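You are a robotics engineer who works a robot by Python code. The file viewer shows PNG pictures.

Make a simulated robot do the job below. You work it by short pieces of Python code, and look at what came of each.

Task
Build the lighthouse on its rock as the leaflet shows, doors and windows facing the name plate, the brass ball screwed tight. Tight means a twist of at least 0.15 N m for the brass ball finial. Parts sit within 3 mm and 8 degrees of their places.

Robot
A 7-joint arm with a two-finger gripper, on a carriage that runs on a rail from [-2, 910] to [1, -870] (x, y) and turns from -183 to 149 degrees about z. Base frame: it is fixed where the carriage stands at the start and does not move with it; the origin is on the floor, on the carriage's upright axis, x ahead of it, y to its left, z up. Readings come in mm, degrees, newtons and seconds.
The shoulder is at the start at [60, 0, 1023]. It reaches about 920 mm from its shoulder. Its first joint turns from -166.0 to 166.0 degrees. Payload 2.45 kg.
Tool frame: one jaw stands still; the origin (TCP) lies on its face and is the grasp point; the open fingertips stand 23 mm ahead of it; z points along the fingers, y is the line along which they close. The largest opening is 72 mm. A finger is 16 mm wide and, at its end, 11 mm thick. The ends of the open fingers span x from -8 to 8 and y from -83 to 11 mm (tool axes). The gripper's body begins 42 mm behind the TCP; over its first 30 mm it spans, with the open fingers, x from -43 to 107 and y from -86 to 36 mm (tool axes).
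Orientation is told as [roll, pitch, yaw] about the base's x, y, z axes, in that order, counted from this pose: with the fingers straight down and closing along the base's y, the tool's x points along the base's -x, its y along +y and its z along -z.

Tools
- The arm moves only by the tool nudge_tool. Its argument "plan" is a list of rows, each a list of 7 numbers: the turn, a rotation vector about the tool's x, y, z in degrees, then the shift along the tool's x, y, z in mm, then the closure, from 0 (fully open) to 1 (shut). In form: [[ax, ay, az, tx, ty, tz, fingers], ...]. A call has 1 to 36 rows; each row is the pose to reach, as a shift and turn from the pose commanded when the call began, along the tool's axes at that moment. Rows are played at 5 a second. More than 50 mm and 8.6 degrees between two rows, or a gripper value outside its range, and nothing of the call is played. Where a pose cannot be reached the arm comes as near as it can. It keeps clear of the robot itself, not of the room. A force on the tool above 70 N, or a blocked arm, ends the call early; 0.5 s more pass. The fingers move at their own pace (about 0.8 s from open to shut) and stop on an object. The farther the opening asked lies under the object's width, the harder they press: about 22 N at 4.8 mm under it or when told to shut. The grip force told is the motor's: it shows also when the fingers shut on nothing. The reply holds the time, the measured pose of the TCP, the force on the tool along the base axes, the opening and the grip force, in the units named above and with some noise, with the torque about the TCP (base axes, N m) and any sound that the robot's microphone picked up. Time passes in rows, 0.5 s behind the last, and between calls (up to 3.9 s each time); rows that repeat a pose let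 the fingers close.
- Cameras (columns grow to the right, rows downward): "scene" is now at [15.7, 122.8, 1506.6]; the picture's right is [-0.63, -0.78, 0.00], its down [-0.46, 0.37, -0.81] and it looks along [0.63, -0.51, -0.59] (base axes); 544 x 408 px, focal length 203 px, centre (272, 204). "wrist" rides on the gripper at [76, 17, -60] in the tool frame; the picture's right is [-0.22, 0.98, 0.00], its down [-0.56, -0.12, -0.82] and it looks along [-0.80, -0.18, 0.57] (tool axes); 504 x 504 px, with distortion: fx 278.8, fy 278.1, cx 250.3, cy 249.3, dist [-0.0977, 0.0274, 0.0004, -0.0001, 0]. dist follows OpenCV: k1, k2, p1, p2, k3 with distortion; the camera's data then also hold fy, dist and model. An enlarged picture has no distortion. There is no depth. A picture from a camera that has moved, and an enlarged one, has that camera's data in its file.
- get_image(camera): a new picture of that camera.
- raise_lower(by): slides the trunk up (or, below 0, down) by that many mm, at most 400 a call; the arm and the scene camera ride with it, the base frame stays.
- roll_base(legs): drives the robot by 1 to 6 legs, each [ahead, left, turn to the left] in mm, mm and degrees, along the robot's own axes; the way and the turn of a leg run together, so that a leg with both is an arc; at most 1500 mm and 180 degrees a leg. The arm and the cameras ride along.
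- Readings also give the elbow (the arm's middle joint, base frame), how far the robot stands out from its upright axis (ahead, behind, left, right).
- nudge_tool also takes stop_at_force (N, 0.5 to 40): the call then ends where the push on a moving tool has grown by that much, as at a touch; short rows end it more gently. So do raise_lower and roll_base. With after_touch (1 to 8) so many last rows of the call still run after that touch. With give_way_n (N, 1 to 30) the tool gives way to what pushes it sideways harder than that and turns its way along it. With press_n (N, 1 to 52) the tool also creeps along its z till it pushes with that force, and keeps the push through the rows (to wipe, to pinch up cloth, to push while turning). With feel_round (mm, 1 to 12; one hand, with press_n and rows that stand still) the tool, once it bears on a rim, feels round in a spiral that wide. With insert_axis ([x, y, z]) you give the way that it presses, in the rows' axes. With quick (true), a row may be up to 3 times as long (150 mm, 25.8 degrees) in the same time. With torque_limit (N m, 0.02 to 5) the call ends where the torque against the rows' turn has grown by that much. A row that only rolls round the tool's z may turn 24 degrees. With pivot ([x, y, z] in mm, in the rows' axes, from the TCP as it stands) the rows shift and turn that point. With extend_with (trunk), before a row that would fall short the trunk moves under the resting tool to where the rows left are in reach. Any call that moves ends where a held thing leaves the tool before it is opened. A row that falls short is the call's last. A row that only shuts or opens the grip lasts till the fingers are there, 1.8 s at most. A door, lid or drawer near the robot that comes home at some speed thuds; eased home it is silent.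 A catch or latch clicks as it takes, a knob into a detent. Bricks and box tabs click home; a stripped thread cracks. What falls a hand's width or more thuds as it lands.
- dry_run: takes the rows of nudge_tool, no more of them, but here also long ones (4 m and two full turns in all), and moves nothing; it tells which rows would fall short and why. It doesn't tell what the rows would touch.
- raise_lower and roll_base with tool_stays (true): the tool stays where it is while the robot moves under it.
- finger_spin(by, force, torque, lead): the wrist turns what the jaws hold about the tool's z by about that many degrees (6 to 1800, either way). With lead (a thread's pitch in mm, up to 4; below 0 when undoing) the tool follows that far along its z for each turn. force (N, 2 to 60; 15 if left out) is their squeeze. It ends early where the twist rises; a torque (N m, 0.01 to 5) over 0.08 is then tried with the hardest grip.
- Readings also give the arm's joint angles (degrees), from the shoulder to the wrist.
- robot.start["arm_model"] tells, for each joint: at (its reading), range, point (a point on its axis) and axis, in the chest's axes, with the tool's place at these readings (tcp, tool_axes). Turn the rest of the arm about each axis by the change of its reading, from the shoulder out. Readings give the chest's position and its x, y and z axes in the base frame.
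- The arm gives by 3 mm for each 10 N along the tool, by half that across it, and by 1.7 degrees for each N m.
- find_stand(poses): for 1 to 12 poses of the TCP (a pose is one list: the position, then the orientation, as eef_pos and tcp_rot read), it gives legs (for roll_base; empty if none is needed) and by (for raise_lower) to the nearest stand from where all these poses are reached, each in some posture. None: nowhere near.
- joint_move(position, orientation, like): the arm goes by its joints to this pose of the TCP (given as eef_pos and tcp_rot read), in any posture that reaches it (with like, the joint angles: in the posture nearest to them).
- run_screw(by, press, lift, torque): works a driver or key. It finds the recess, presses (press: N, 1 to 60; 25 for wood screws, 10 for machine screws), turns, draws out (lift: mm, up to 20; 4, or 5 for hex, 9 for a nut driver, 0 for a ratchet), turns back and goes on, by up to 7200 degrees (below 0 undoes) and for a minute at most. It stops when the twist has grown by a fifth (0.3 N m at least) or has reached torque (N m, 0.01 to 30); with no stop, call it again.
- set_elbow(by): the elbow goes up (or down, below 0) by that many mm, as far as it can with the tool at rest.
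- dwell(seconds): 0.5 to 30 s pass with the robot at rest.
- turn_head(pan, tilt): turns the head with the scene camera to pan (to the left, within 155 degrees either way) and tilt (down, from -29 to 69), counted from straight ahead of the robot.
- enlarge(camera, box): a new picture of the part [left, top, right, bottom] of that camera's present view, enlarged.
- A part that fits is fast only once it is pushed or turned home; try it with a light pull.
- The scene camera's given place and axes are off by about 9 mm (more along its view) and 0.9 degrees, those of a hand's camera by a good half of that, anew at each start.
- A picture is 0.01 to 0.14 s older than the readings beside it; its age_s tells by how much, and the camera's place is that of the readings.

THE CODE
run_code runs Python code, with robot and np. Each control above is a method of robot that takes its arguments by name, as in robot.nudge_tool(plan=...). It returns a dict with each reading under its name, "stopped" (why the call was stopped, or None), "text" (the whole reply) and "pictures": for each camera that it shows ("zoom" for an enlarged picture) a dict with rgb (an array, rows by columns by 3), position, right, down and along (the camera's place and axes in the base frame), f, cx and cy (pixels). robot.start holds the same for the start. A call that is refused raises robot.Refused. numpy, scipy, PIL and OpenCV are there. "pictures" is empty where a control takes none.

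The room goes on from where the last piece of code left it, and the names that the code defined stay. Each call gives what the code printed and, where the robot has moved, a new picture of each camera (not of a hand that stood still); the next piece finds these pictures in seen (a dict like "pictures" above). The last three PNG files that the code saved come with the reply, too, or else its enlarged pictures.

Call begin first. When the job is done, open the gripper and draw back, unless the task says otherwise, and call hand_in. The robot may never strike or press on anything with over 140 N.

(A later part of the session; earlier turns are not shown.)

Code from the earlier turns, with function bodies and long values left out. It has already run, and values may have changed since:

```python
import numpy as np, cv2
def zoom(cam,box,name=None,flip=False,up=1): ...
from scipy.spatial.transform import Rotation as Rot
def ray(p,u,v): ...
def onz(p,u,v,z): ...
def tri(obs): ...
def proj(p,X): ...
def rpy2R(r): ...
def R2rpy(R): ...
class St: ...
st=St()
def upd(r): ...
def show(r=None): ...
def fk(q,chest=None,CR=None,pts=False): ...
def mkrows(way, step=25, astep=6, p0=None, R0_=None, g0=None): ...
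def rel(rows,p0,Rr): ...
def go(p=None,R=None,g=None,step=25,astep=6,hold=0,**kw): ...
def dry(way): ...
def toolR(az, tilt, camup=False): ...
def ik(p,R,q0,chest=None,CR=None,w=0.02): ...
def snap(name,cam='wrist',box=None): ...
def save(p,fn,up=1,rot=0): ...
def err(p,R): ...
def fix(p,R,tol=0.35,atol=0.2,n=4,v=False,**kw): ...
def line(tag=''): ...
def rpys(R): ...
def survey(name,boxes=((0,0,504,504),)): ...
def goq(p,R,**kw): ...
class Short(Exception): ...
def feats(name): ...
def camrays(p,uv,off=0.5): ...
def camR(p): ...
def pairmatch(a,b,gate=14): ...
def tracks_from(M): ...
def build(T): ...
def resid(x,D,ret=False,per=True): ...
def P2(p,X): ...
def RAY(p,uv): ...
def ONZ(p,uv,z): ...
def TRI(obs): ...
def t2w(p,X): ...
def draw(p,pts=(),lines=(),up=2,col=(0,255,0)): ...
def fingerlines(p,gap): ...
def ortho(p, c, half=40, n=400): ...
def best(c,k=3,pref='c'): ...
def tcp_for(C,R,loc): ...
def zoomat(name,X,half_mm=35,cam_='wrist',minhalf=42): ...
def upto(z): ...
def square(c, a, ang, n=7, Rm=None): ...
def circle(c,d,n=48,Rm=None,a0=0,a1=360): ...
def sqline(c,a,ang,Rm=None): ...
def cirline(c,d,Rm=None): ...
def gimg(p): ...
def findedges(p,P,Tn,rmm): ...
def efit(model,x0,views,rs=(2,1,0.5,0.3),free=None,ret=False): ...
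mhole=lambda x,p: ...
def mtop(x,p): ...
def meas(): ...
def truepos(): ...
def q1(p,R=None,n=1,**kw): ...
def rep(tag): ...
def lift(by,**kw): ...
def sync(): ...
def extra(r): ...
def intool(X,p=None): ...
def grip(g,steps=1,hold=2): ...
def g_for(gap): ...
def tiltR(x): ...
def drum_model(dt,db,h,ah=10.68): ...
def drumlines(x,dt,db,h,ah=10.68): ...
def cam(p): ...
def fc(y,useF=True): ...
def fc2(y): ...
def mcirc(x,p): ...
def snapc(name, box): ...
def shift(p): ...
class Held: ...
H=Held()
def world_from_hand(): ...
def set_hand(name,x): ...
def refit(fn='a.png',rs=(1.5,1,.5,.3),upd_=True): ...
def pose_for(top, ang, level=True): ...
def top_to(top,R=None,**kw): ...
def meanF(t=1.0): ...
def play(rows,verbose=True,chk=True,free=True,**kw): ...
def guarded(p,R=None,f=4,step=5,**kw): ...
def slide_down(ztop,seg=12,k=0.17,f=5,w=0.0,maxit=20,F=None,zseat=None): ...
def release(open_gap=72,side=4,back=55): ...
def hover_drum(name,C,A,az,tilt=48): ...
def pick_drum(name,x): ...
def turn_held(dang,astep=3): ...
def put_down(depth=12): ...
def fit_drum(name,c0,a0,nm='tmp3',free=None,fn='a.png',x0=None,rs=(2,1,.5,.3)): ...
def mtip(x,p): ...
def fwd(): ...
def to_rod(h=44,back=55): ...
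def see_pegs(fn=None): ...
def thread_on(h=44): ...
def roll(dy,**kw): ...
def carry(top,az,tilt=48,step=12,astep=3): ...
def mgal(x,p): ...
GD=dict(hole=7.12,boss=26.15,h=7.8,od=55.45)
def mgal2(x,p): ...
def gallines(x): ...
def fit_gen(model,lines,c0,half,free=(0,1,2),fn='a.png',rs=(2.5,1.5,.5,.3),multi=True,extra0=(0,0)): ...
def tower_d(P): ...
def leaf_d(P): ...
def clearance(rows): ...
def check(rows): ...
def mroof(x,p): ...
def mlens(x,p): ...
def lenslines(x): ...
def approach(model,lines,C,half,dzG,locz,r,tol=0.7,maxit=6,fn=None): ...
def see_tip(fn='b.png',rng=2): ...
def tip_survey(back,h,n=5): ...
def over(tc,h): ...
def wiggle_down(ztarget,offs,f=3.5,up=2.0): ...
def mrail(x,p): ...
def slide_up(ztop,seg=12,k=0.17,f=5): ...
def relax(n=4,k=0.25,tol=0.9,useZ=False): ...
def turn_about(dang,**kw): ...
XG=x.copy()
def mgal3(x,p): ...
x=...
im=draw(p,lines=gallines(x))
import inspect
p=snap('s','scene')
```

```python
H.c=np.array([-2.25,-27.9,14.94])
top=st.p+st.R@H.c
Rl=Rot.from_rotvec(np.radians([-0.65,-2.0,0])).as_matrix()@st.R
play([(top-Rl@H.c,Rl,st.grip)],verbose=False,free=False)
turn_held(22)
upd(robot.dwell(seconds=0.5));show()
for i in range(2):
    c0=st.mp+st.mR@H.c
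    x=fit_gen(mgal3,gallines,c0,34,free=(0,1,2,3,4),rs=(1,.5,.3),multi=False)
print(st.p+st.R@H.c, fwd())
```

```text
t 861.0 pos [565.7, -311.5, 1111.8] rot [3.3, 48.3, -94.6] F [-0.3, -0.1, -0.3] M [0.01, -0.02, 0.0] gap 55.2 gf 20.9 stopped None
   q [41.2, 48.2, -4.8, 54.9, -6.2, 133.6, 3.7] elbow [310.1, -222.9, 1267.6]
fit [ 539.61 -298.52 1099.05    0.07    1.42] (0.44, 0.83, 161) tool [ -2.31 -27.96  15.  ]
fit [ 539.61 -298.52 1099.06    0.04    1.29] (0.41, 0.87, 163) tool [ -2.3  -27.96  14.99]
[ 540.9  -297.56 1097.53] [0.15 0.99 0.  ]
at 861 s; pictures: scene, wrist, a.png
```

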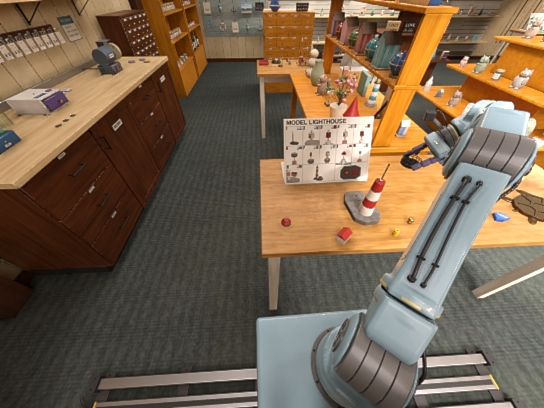

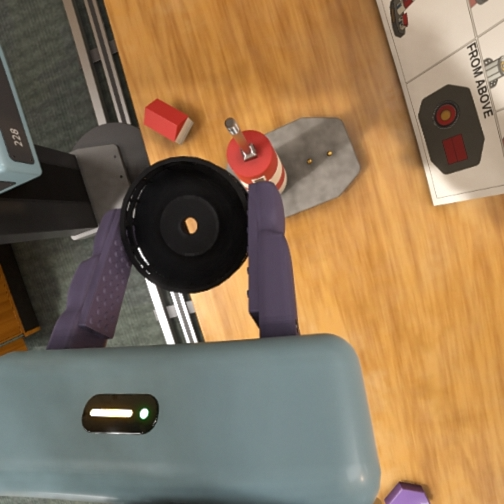

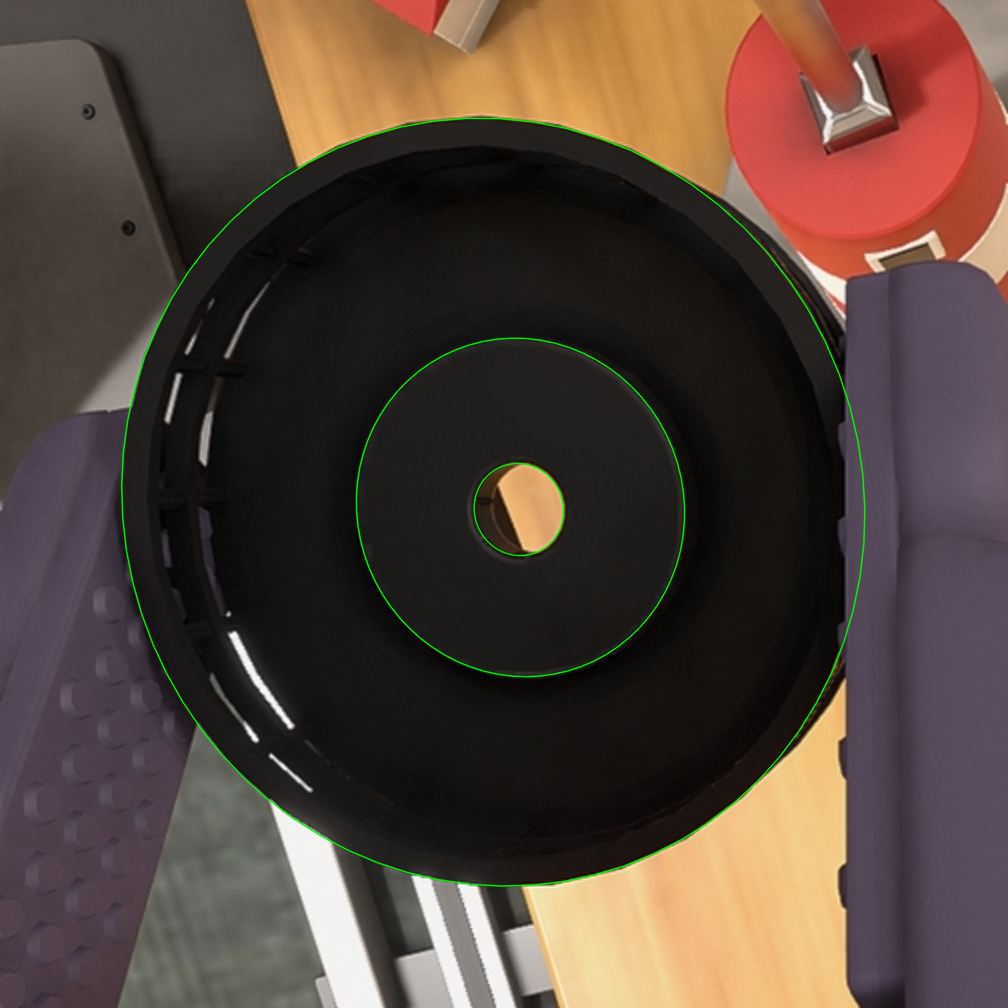

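```python
H.c=np.array([-2.3,-27.96,15.0])
tc,tr=tip_survey(42,20,5)
over(tc,15)
upd(robot.dwell(seconds=0.5));show()
print('cmd',st.p+st.R@H.c,'read',st.mp+st.mR@H.c,tc,tr)
p=zoomat('g',st.mp+st.mR@H.c,18);save(draw(p,lines=[cirline(tr,3.95)]),'a.png')
```

```text
tip [ 567.13 -251.51 1068.92] (0.08, 1.0, 24) in cmd frame [ 566.42 -250.35 1068.56]
tip [ 566.19 -252.14 1068.92] (0.08, 1.0, 24) in cmd frame [ 566.08 -250.15 1068.16]
tip [ 566.22 -251.98 1068.92] (0.02, 1.0, 24) in cmd frame [ 567.   -250.37 1067.66]
tip [ 568.08 -252.37 1068.92] (0.13, 0.96, 24) in cmd frame [ 567.22 -251.4  1068.56]
tip [ 564.61 -251.19 1068.92] (0.06, 1.0, 24) in cmd frame [ 566.84 -251.19 1067.96]
cmd [ 566.71 -250.69 1068.18] [0.41 0.5  0.35] read [ 566.44 -251.84 1068.92] [1.15 0.43 0.  ]
t 868.6 pos [592.4, -262.1, 1099.5] rot [3.3, 48.3, -94.6] F [-0.1, 0.1, 0.1] M [-0.01, -0.03, 0.01] gap 55.2 gf 21.1 stopped None
   q [35.2, 46.3, -7.1, 60.7, 1.9, 125.1, 9.5] elbow [320.7, -194.5, 1275.2]
cmd [ 566.71 -250.69 1088.18] read [ 566.31 -249.11 1086.75] [ 566.71 -250.69 1068.18] [ 566.44 -251.84 1068.92]
at 869 s; pictures: scene, wrist, b.png, a.png
```

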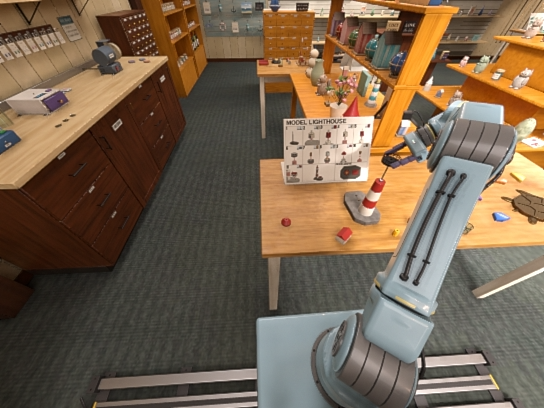

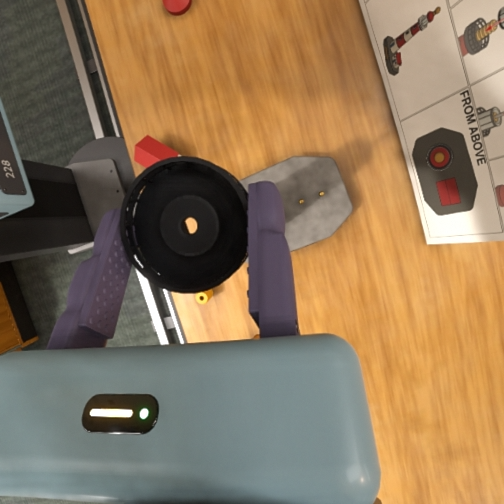

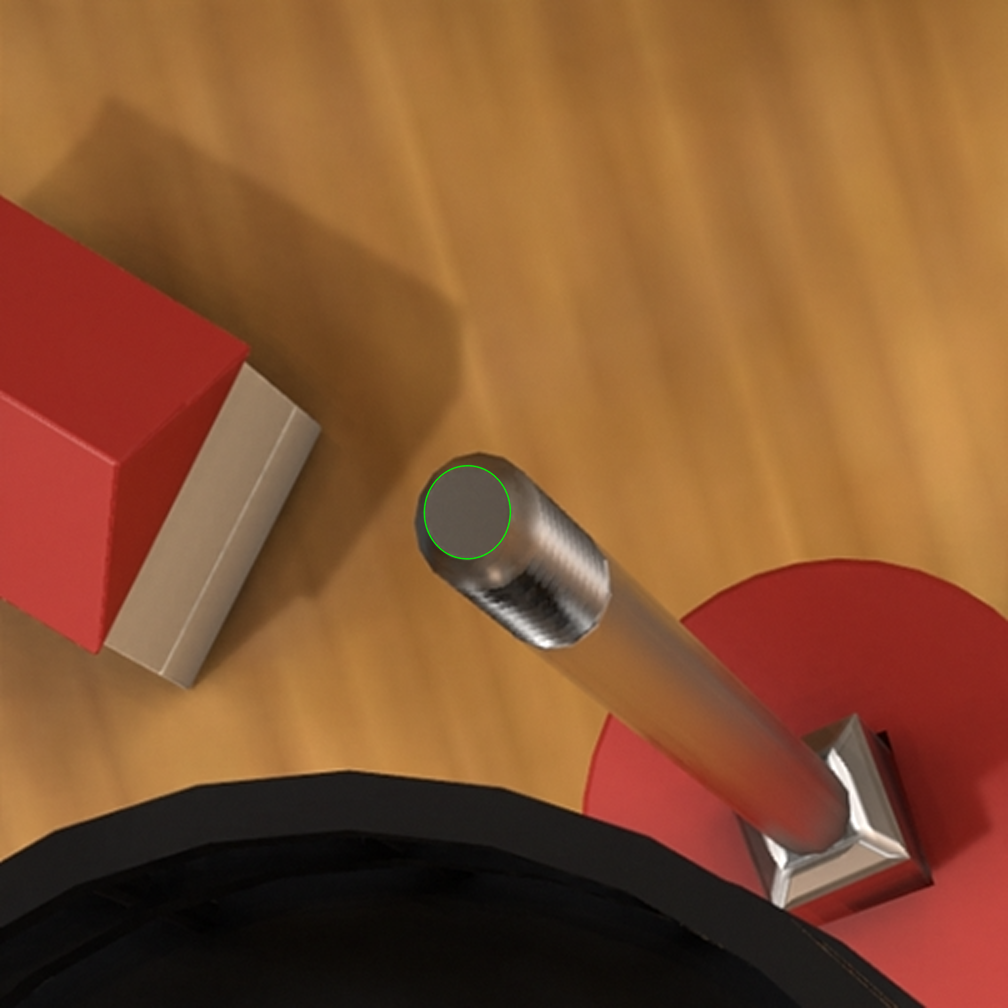

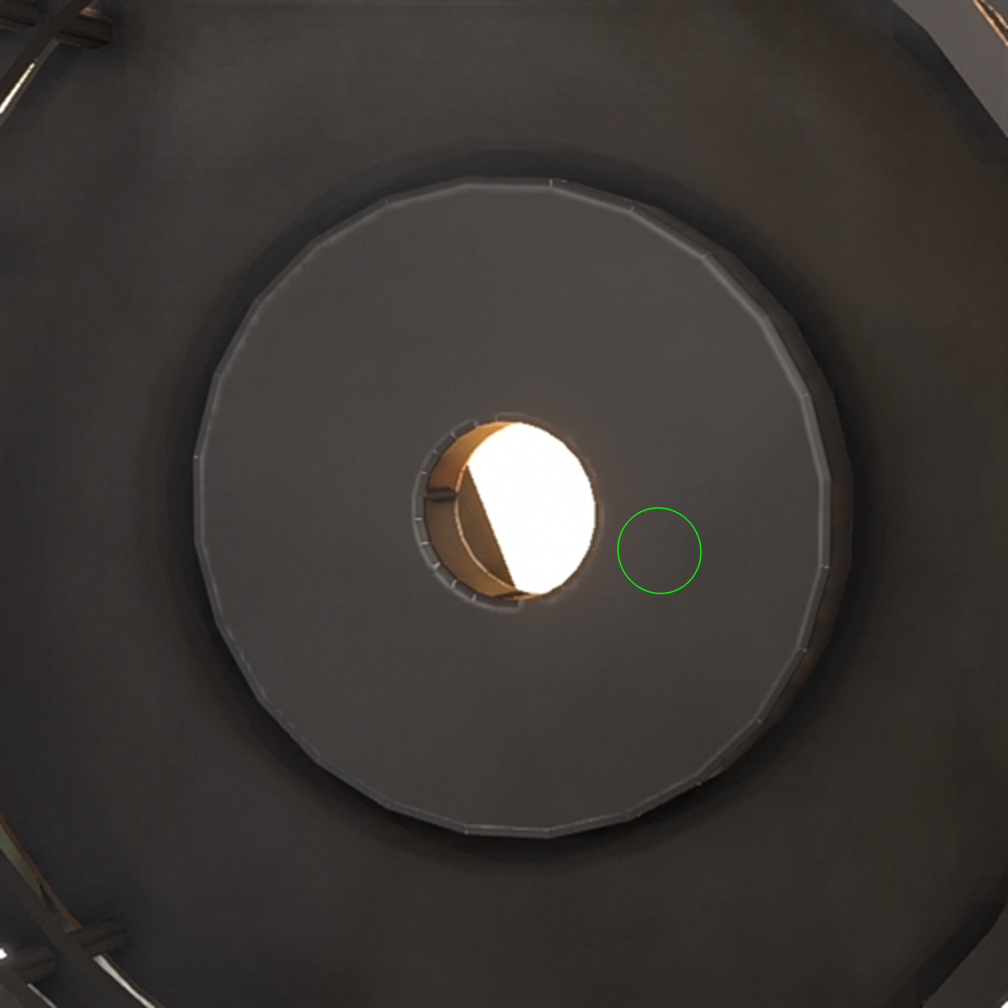

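```python
r=guarded(top_to([566.7,-251.0,tc[2]+6]),f=2.5,step=2,free=False)
print(meanF());print('cmd',st.p+st.R@H.c,'read',st.mp+st.mR@H.c)
p=zoomat('g',st.mp+st.mR@H.c,18);c=st.mp+st.mR@H.c
save(draw(p,lines=[cirline(c-[0,0,6],3.95)]),'a.png')
```

```text
[-0.11  0.17 -0.16]
cmd [ 566.7  -251.   1074.18] read [ 566.71 -249.51 1074.15]
at 871 s; pictures: scene, wrist, a.png
```

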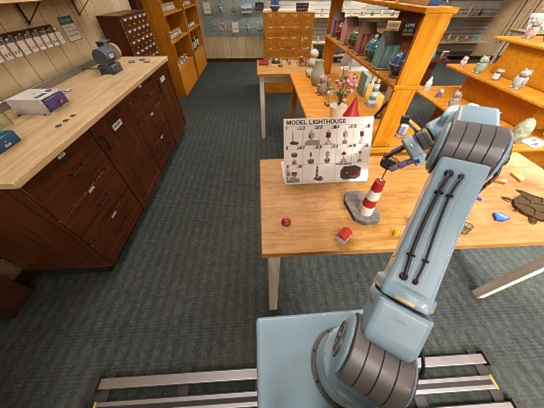

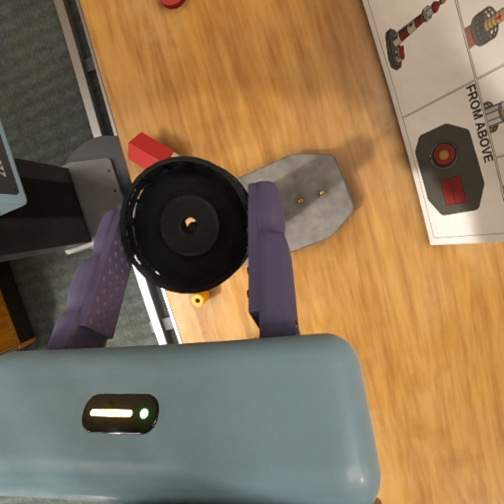

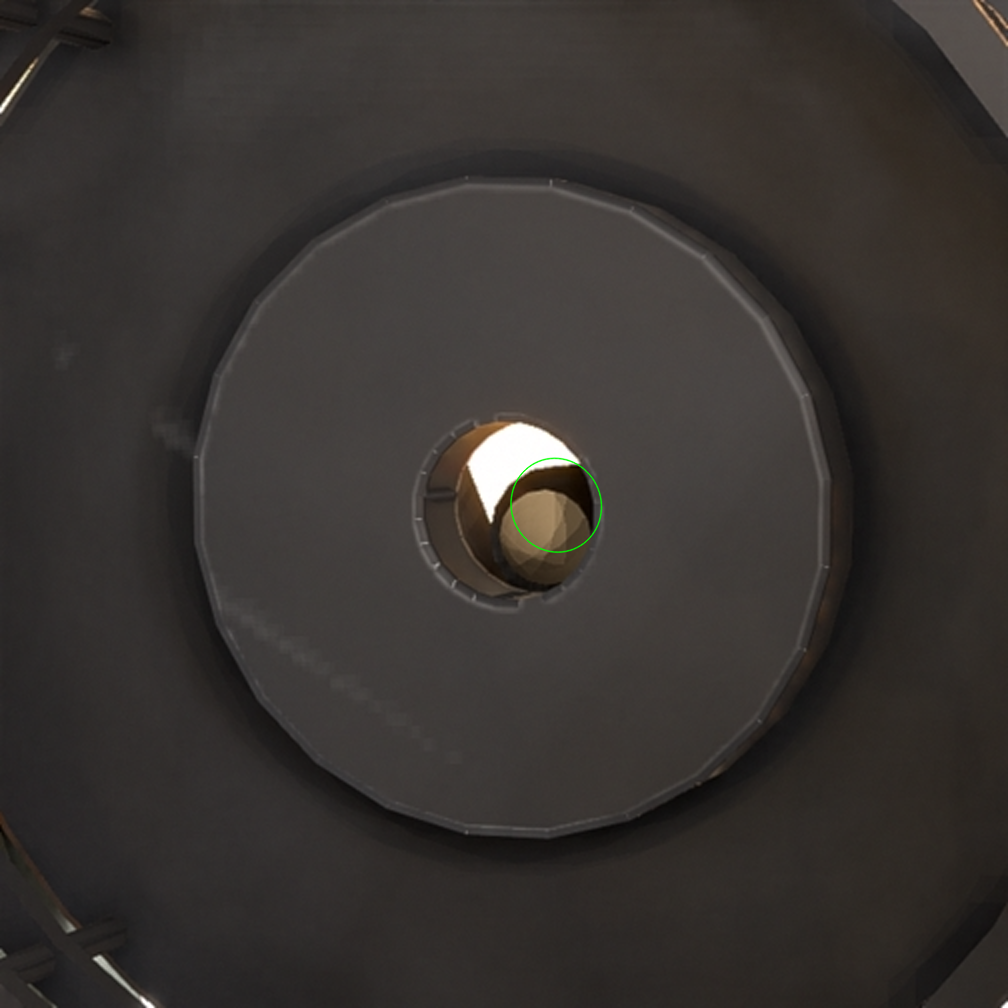

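```python
play([(top_to([566.3,-252.2,tc[2]+6]),st.R,st.grip)],verbose=False,free=False,chk=False)
r=guarded(top_to([566.3,-252.2,tc[2]-6]),f=3,step=1.5,free=False)
F=meanF();print(F,'cmd',st.p+st.R@H.c,'read',st.mp+st.mR@H.c)
if not r['stopped']:
    F=slide_down(1018,F=F)
p=zoomat('g',st.mp+st.mR@H.c,18);save(p,'a.png',2)
```

```text
[ 0.17 -0.06 -0.06] cmd [ 566.3  -252.2  1062.18] read [ 565.51 -251.81 1061.55]
top cmd [ 566.3  -252.2  1060.98] read [ 565.51 -251.31 1060.95] F [ 0.05 -0.35  0.13] gap 55.2 STOP
top cmd [ 566.3  -252.2  1060.98] read [ 565.91 -252.21 1060.55] F [0.19 0.7  0.1 ] gap 55.2 STOP
bears
at 878 s; pictures: scene, wrist, a.png
```

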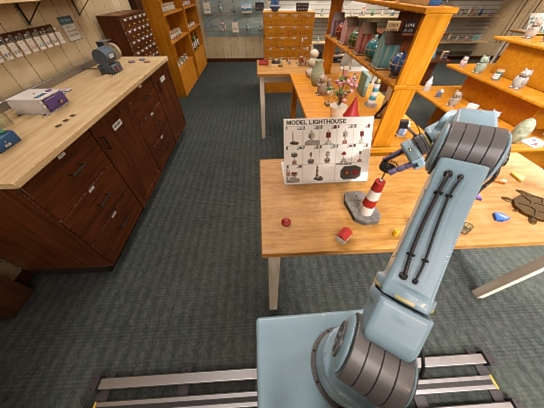

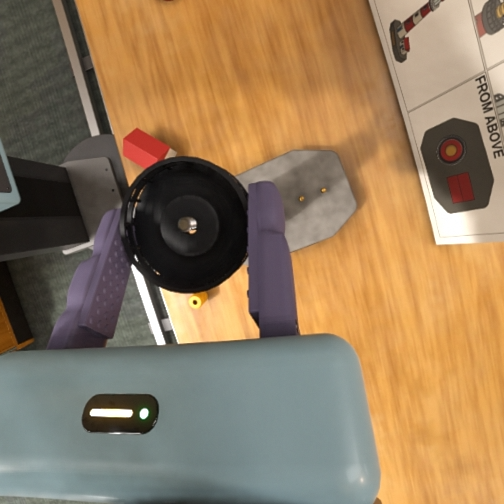

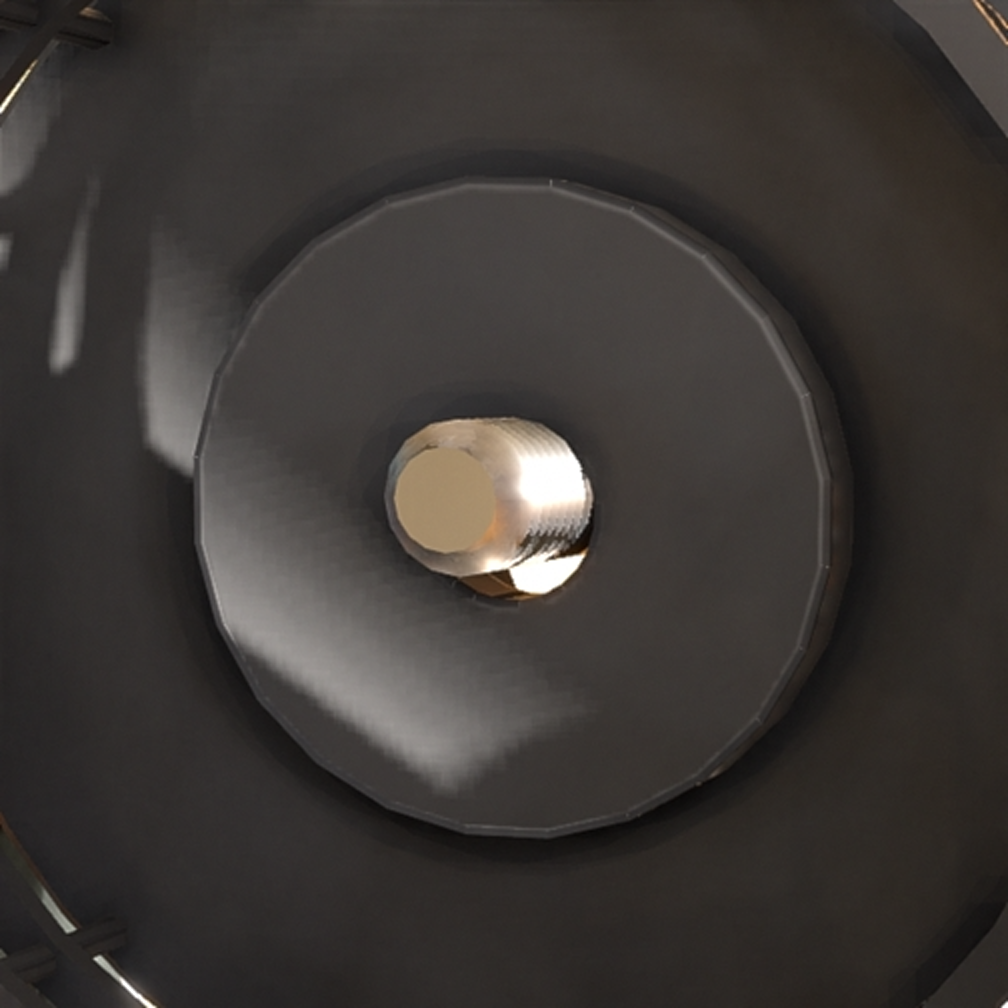

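```python
ok=wiggle_down(1052,[(0.2,0.8),(0.5,0.5),(-0.3,1.0),(0.3,1.3)])
if ok: F=slide_down(1018)
p=zoomat('g',st.mp+st.mR@H.c,18);save(p,'a.png',2)
```

```text
(0.2, 0.8) [ 565.75 -250.61 1060.26] [ 0.62 -0.75 -0.1 ] STOP
(0.5, 0.5) [ 565.59 -250.39 1061.  ] [ 0.17 -0.72 -0.69] STOP
(-0.3, 1.0) [ 565.52 -251.03 1060.62] [ 2.37 -0.7  -0.14] STOP
(0.3, 1.3) [ 565.68 -250.18 1062.23] [ 0.38 -0.82 -0.03] STOP
at 888 s; pictures: scene, wrist, a.png
```

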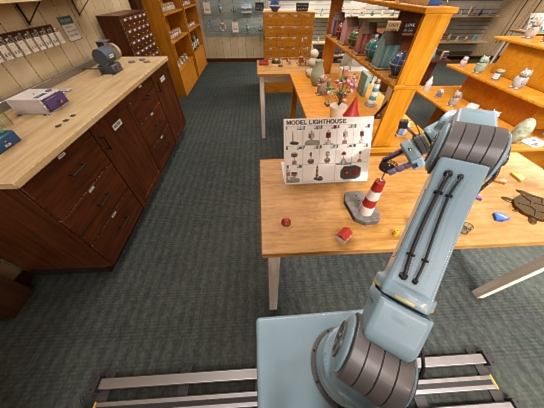

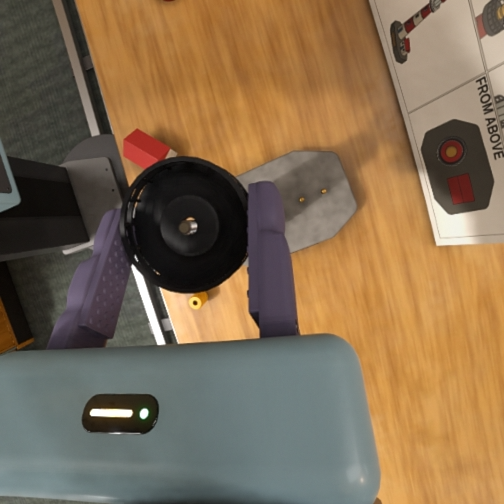

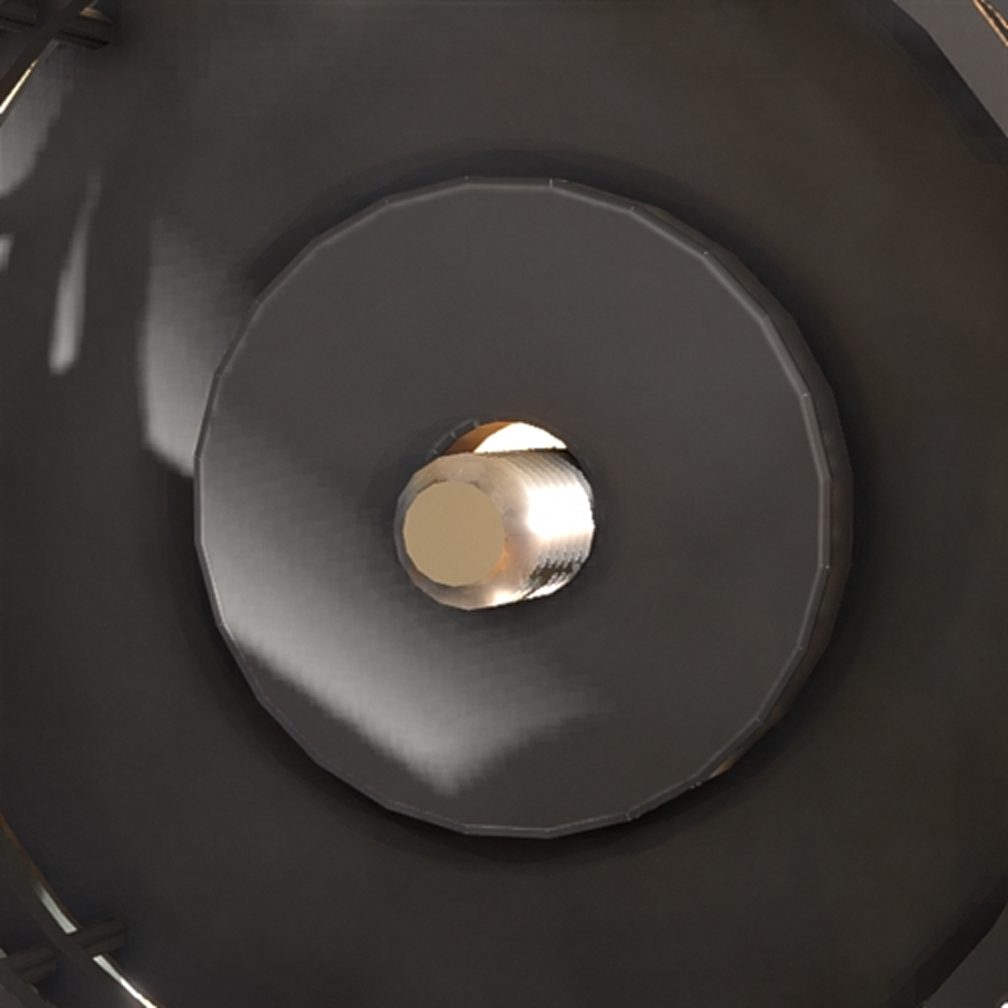

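```python
print(st.p+st.R@H.c)
ok=wiggle_down(1052,[(0.3,-1.1),(0.3,-1.3),(0.4,-1.1)])
if ok: F=slide_down(1018)
p=zoomat('g',st.mp+st.mR@H.c,18);save(p,'a.png',2)
```

```text
[ 566.6  -250.9  1062.28]
(0.3, -1.1) [ 566.98 -252.86 1061.25] [ 2.39 -0.9  -0.05] STOP
(0.3, -1.3) [ 566.11 -251.41 1061.75] [ 0.34 -0.25 -0.16] STOP
(0.4, -1.1) [ 565.61 -252.51 1060.45] [ 0.12 -0.06 -0.09] STOP
at 895 s; pictures: scene, wrist, a.png
```

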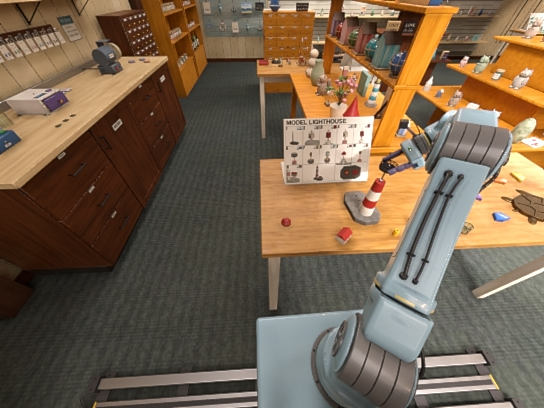

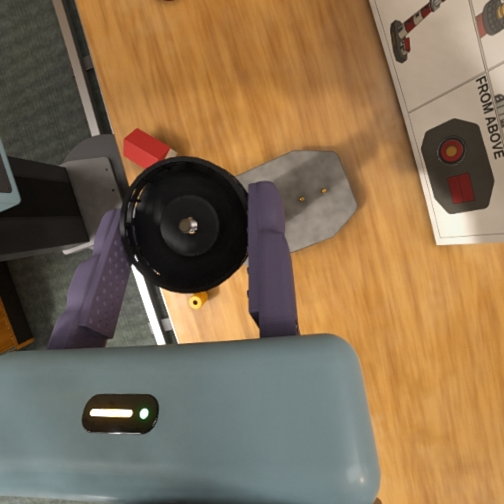

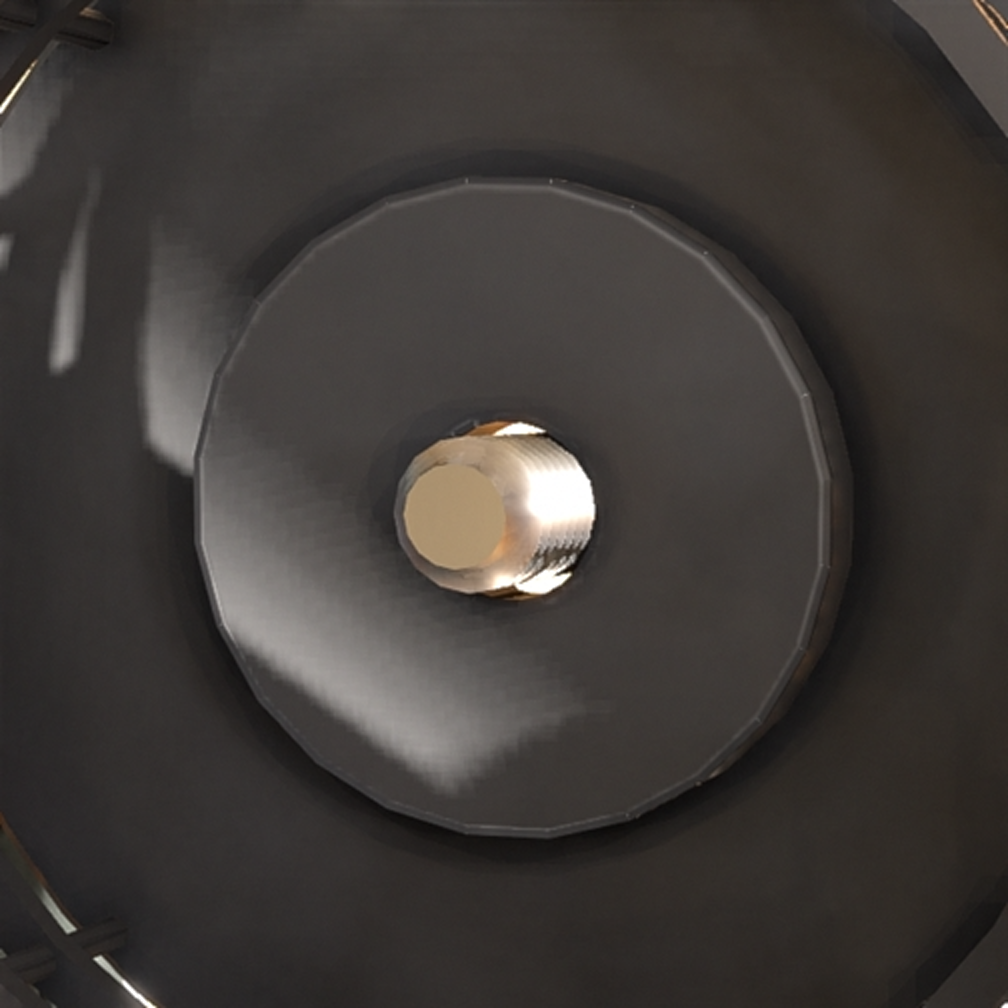

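```python
print(st.p+st.R@H.c)
ok=wiggle_down(1052,[(0.9,0),(1.2,0.2),(0.7,-0.1)])
if ok: F=slide_down(1018)
p=zoomat('g',st.mp+st.mR@H.c,18);save(p,'a.png',2)
```

```text
[ 567.   -252.   1060.48]
(0.9, 0) [ 566.81 -251.81 1051.65] [ 0.2  -0.18 -0.1 ] through
top cmd [ 567.9 -252.  1040. ] read [ 566.61 -251.61 1040.85] F [ 0.01 -0.1  -0.4 ] gap 55.2 
top cmd [ 567.9 -252.  1028. ] read [ 567.51 -252.51 1027.85] F [0.5  0.83 0.12] gap 55.2 
top cmd [ 567.98 -251.86 1018.  ] read [ 566.51 -251.71 1019.05] F [-0.14  0.24 -0.59] gap 55.2 
reached
at 904 s; pictures: scene, wrist, a.png
```

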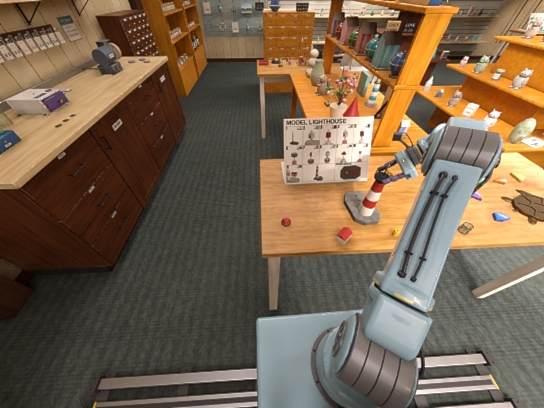

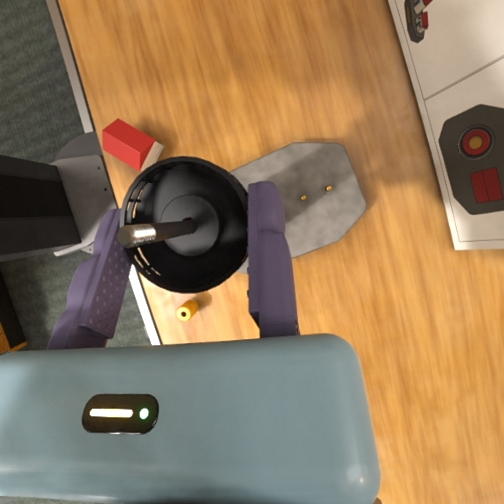

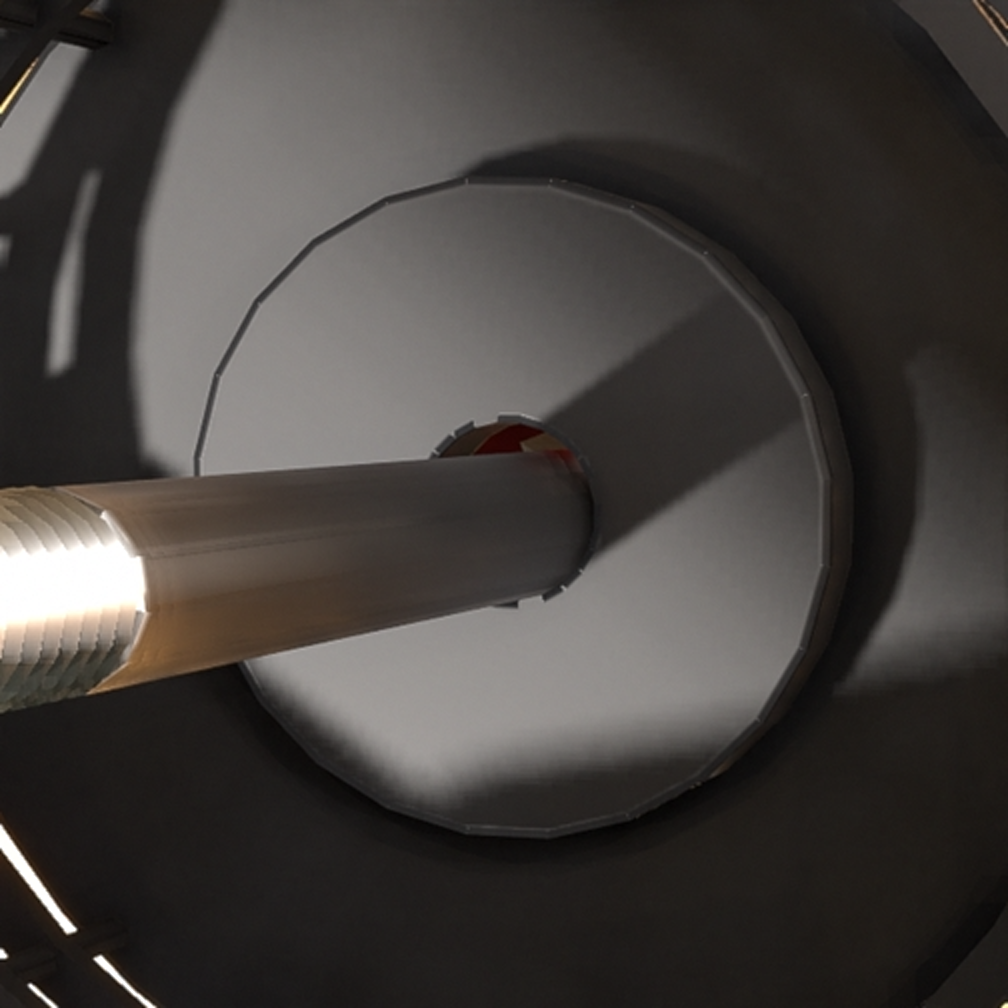

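```python
ok=wiggle_down(1002,[(0.3,-0.5)],f=4)
p=zoomat('g',st.mp+st.mR@H.c,18);save(p,'a.png',2)
```

```text
(0.3, -0.5) [ 568.31 -251.41 1006.55] [-0.18  0.38  0.2 ] STOP
at 908 s; pictures: scene, wrist, a.png
```

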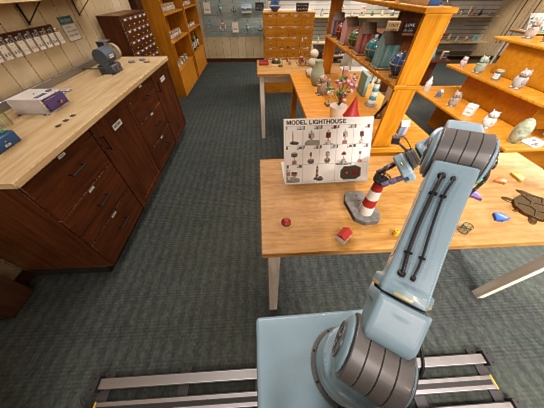

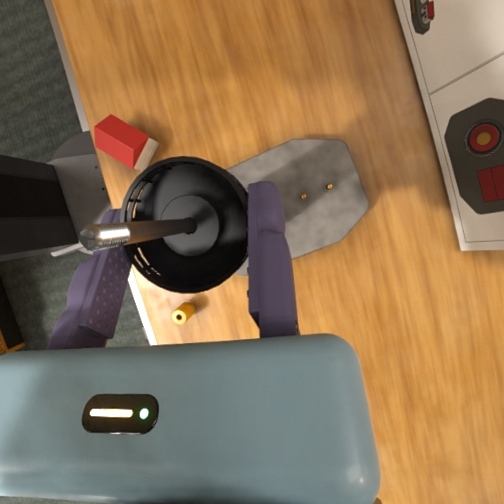

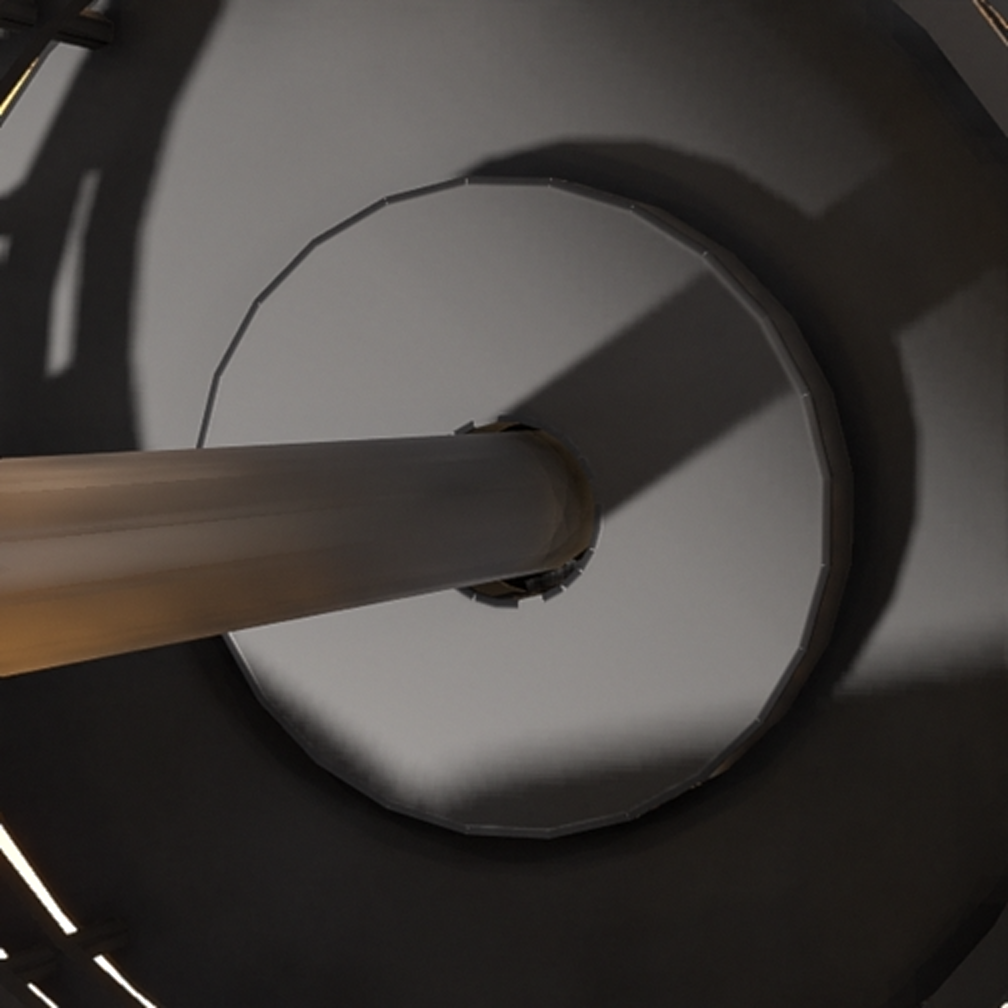

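```python
release(72,4,55)
show()
x=fit_gen(mgal3,gallines,np.array([567,-251.7,1006.]),36,free=(0,1,2),rs=(1.5,.5,.3))
p=zoomat('sc',[567,-251.7,950],130,'scene');save(p,'b.png',2)
```

```text
grip 0.0 gap 72.0 gf 0.0 F [1.0, -0.3, -0.1] mean force: [0.04, -0.01, -0.03]
t 912.9 pos [590.8, -307.0, 1056.1] rot [3.3, 48.3, -94.6] F [0.4, 0.2, 0.1] M [-0.02, -0.01, -0.02] gap 72.0 gf 0.0 stopped None
   q [39.2, 53.1, -5.8, 54.5, -0.7, 126.7, 6.2] elbow [332.5, -226.4, 1238.3]
fit [ 566.04 -252.52 1005.9     0.      0.  ] (0.3, 0.85, 163) tool [ -2.68 -33.17  70.66]
at 913 s; pictures: scene, wrist, a.png, b.png
```

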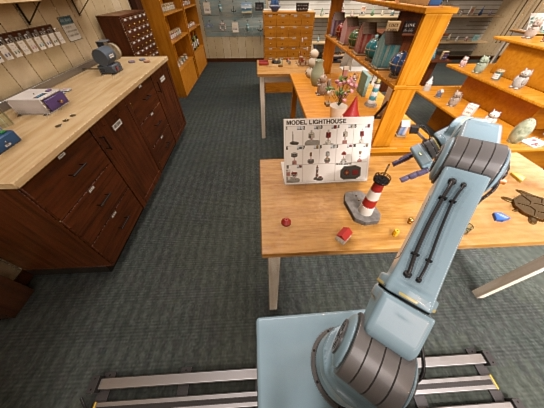

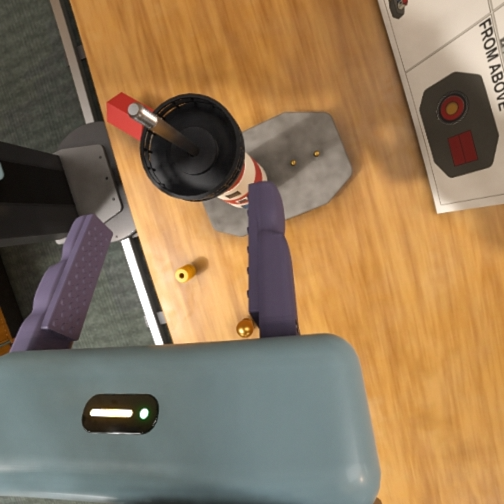

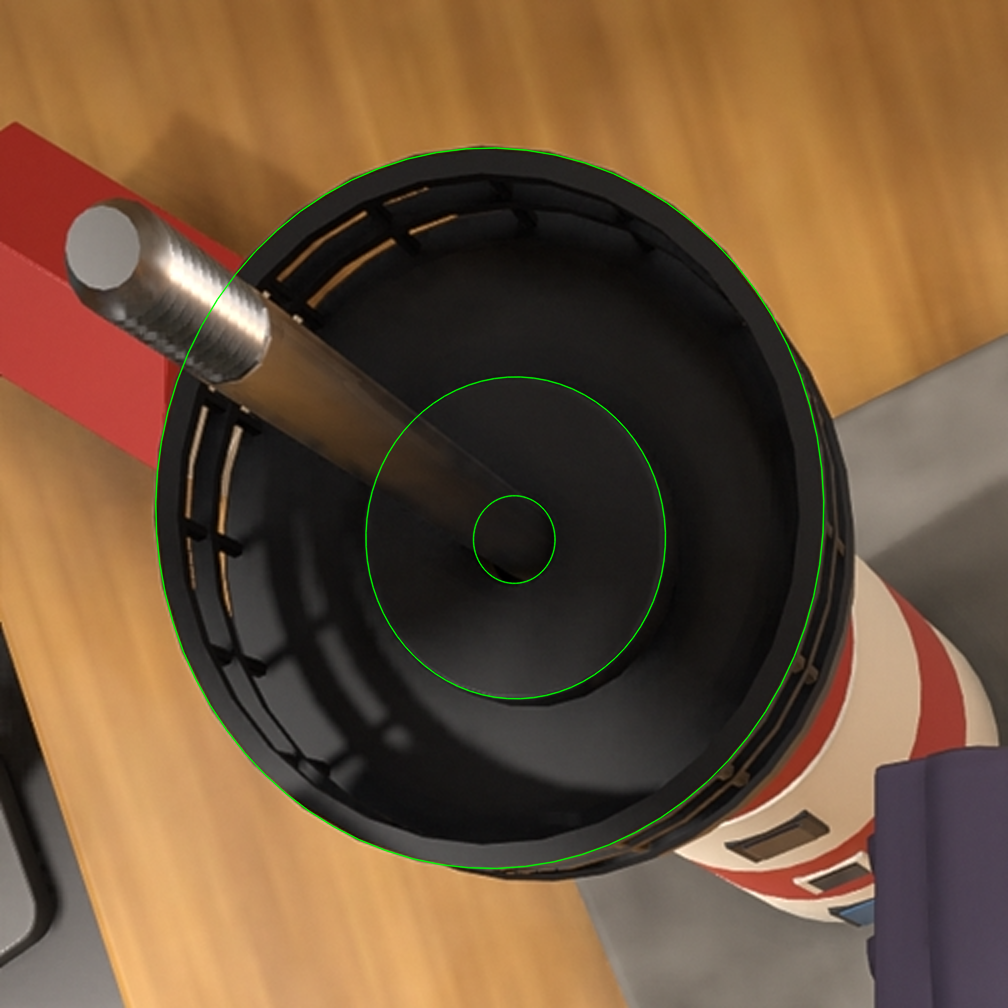

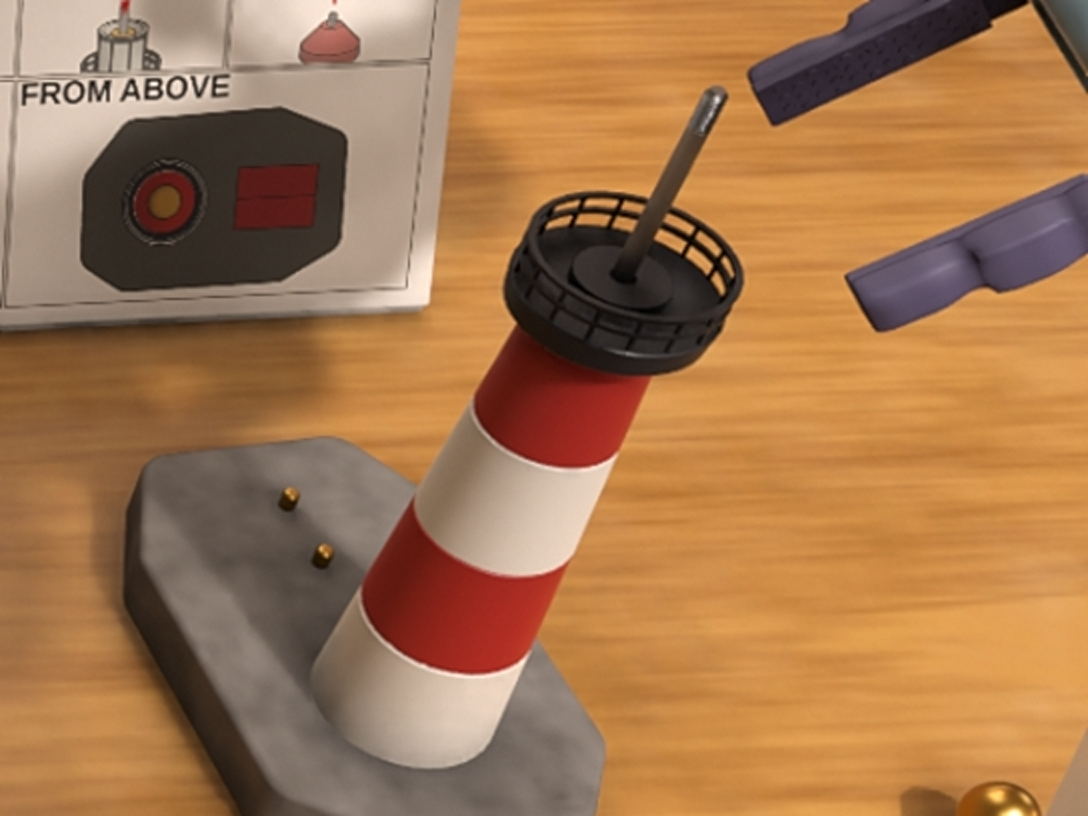

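```python
R=toolR(85,52,True)
print(check(mkrows([(np.array([580,-430,1020.]),R,0)])))
go([590,-370,1060],verbose=False)
go([580,-430,1020],R,hold=1)
p=snap('front0','wrist');print(cam(p)[0])
p=zoomat('front',[567,-270,905],95);save(p,'a.png',2)
```

```text
would fall short: row 4, 5, 6 (row 4: joint 6 at its end (1 is at the shoulder); short by 5.0 mm and 0.0 degrees; no clear posture reaches the last pose from here; with extend_with the robot looks for a place from which the rows are in reach)
Traceback (most recent call last):
  File "code102", line 4, in <module>
    go([580,-430,1020],R,hold=1)
    ~~^^^^^^^^^^^^^^^^^^^^^^^^^^
  File "code5", line 63, in go
    return play(rows,**kw)
  File "code42", line 5, in play
    if not t.startswith('every row is in reach'): raise Short(t)
                                                  ^^^^^^^^^^^^^^
Short: would fall short: row 1, 2, 3, 4 (row 1: joint 6 at its end (1 is at the shoulder); short by 11.0 mm and 1.0 degrees; no clear posture reaches the last pose from here; with extend_with the robot looks for a place from which the rows are in reach)
at 914 s; pictures: scene, wrist
```

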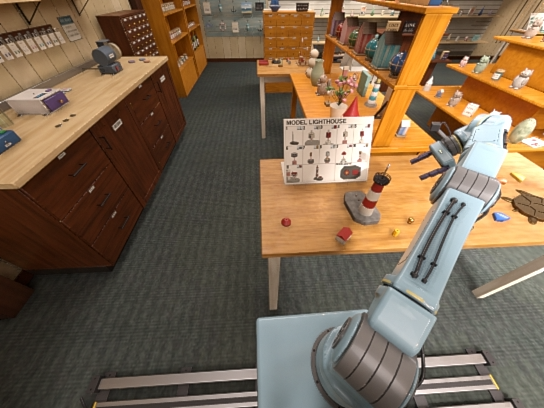

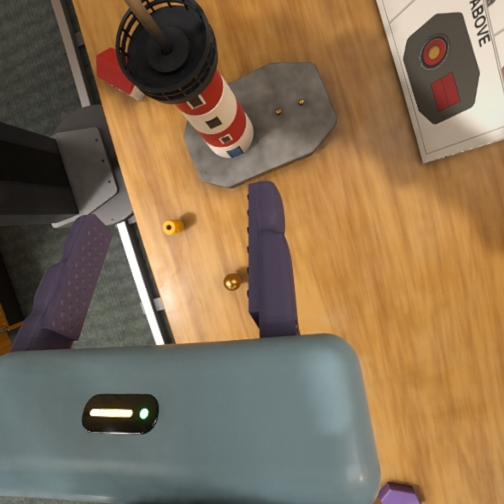

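```python
p=zoomat('frontA',[567,-265,915],80);save(p,'a.png',2);print(cam(p)[0])
go(st.p+[-20,0,0],toolR(83,48,True),verbose=False)
roll(-160)
R=toolR(85,55,True)
rows=mkrows([(np.array([575,-450,1000.]),R,0)]);print(check(rows),clearance(rows))
```

```text
[ 605.46 -363.67 1163.95]
None  [0.2, -167.0, 1.3] [1.9, -170.5, 1023.7] [[0.9997, 0.0224, -0.0001], [-0.0224, 0.9997, 0.0001], [0.0001, -0.0001, 1.0]]
t 916.4 pos [570.7, -531.2, 1062.1] rot [0.4, 48.2, -96.8] F [-0.5, -0.2, 0.4] M [0.0, 0.01, 0.01] gap 72.0 gf 0.0 stopped None
   q [47.3, 61.1, 3.0, 36.2, -20.4, 144.5, 0.6] elbow [321.7, -438.3, 1185.9]
every row is in reach {'tower': (211.8, 4), 'leaf': (282.3, 4)}
at 916 s; pictures: scene, wrist, a.png
```

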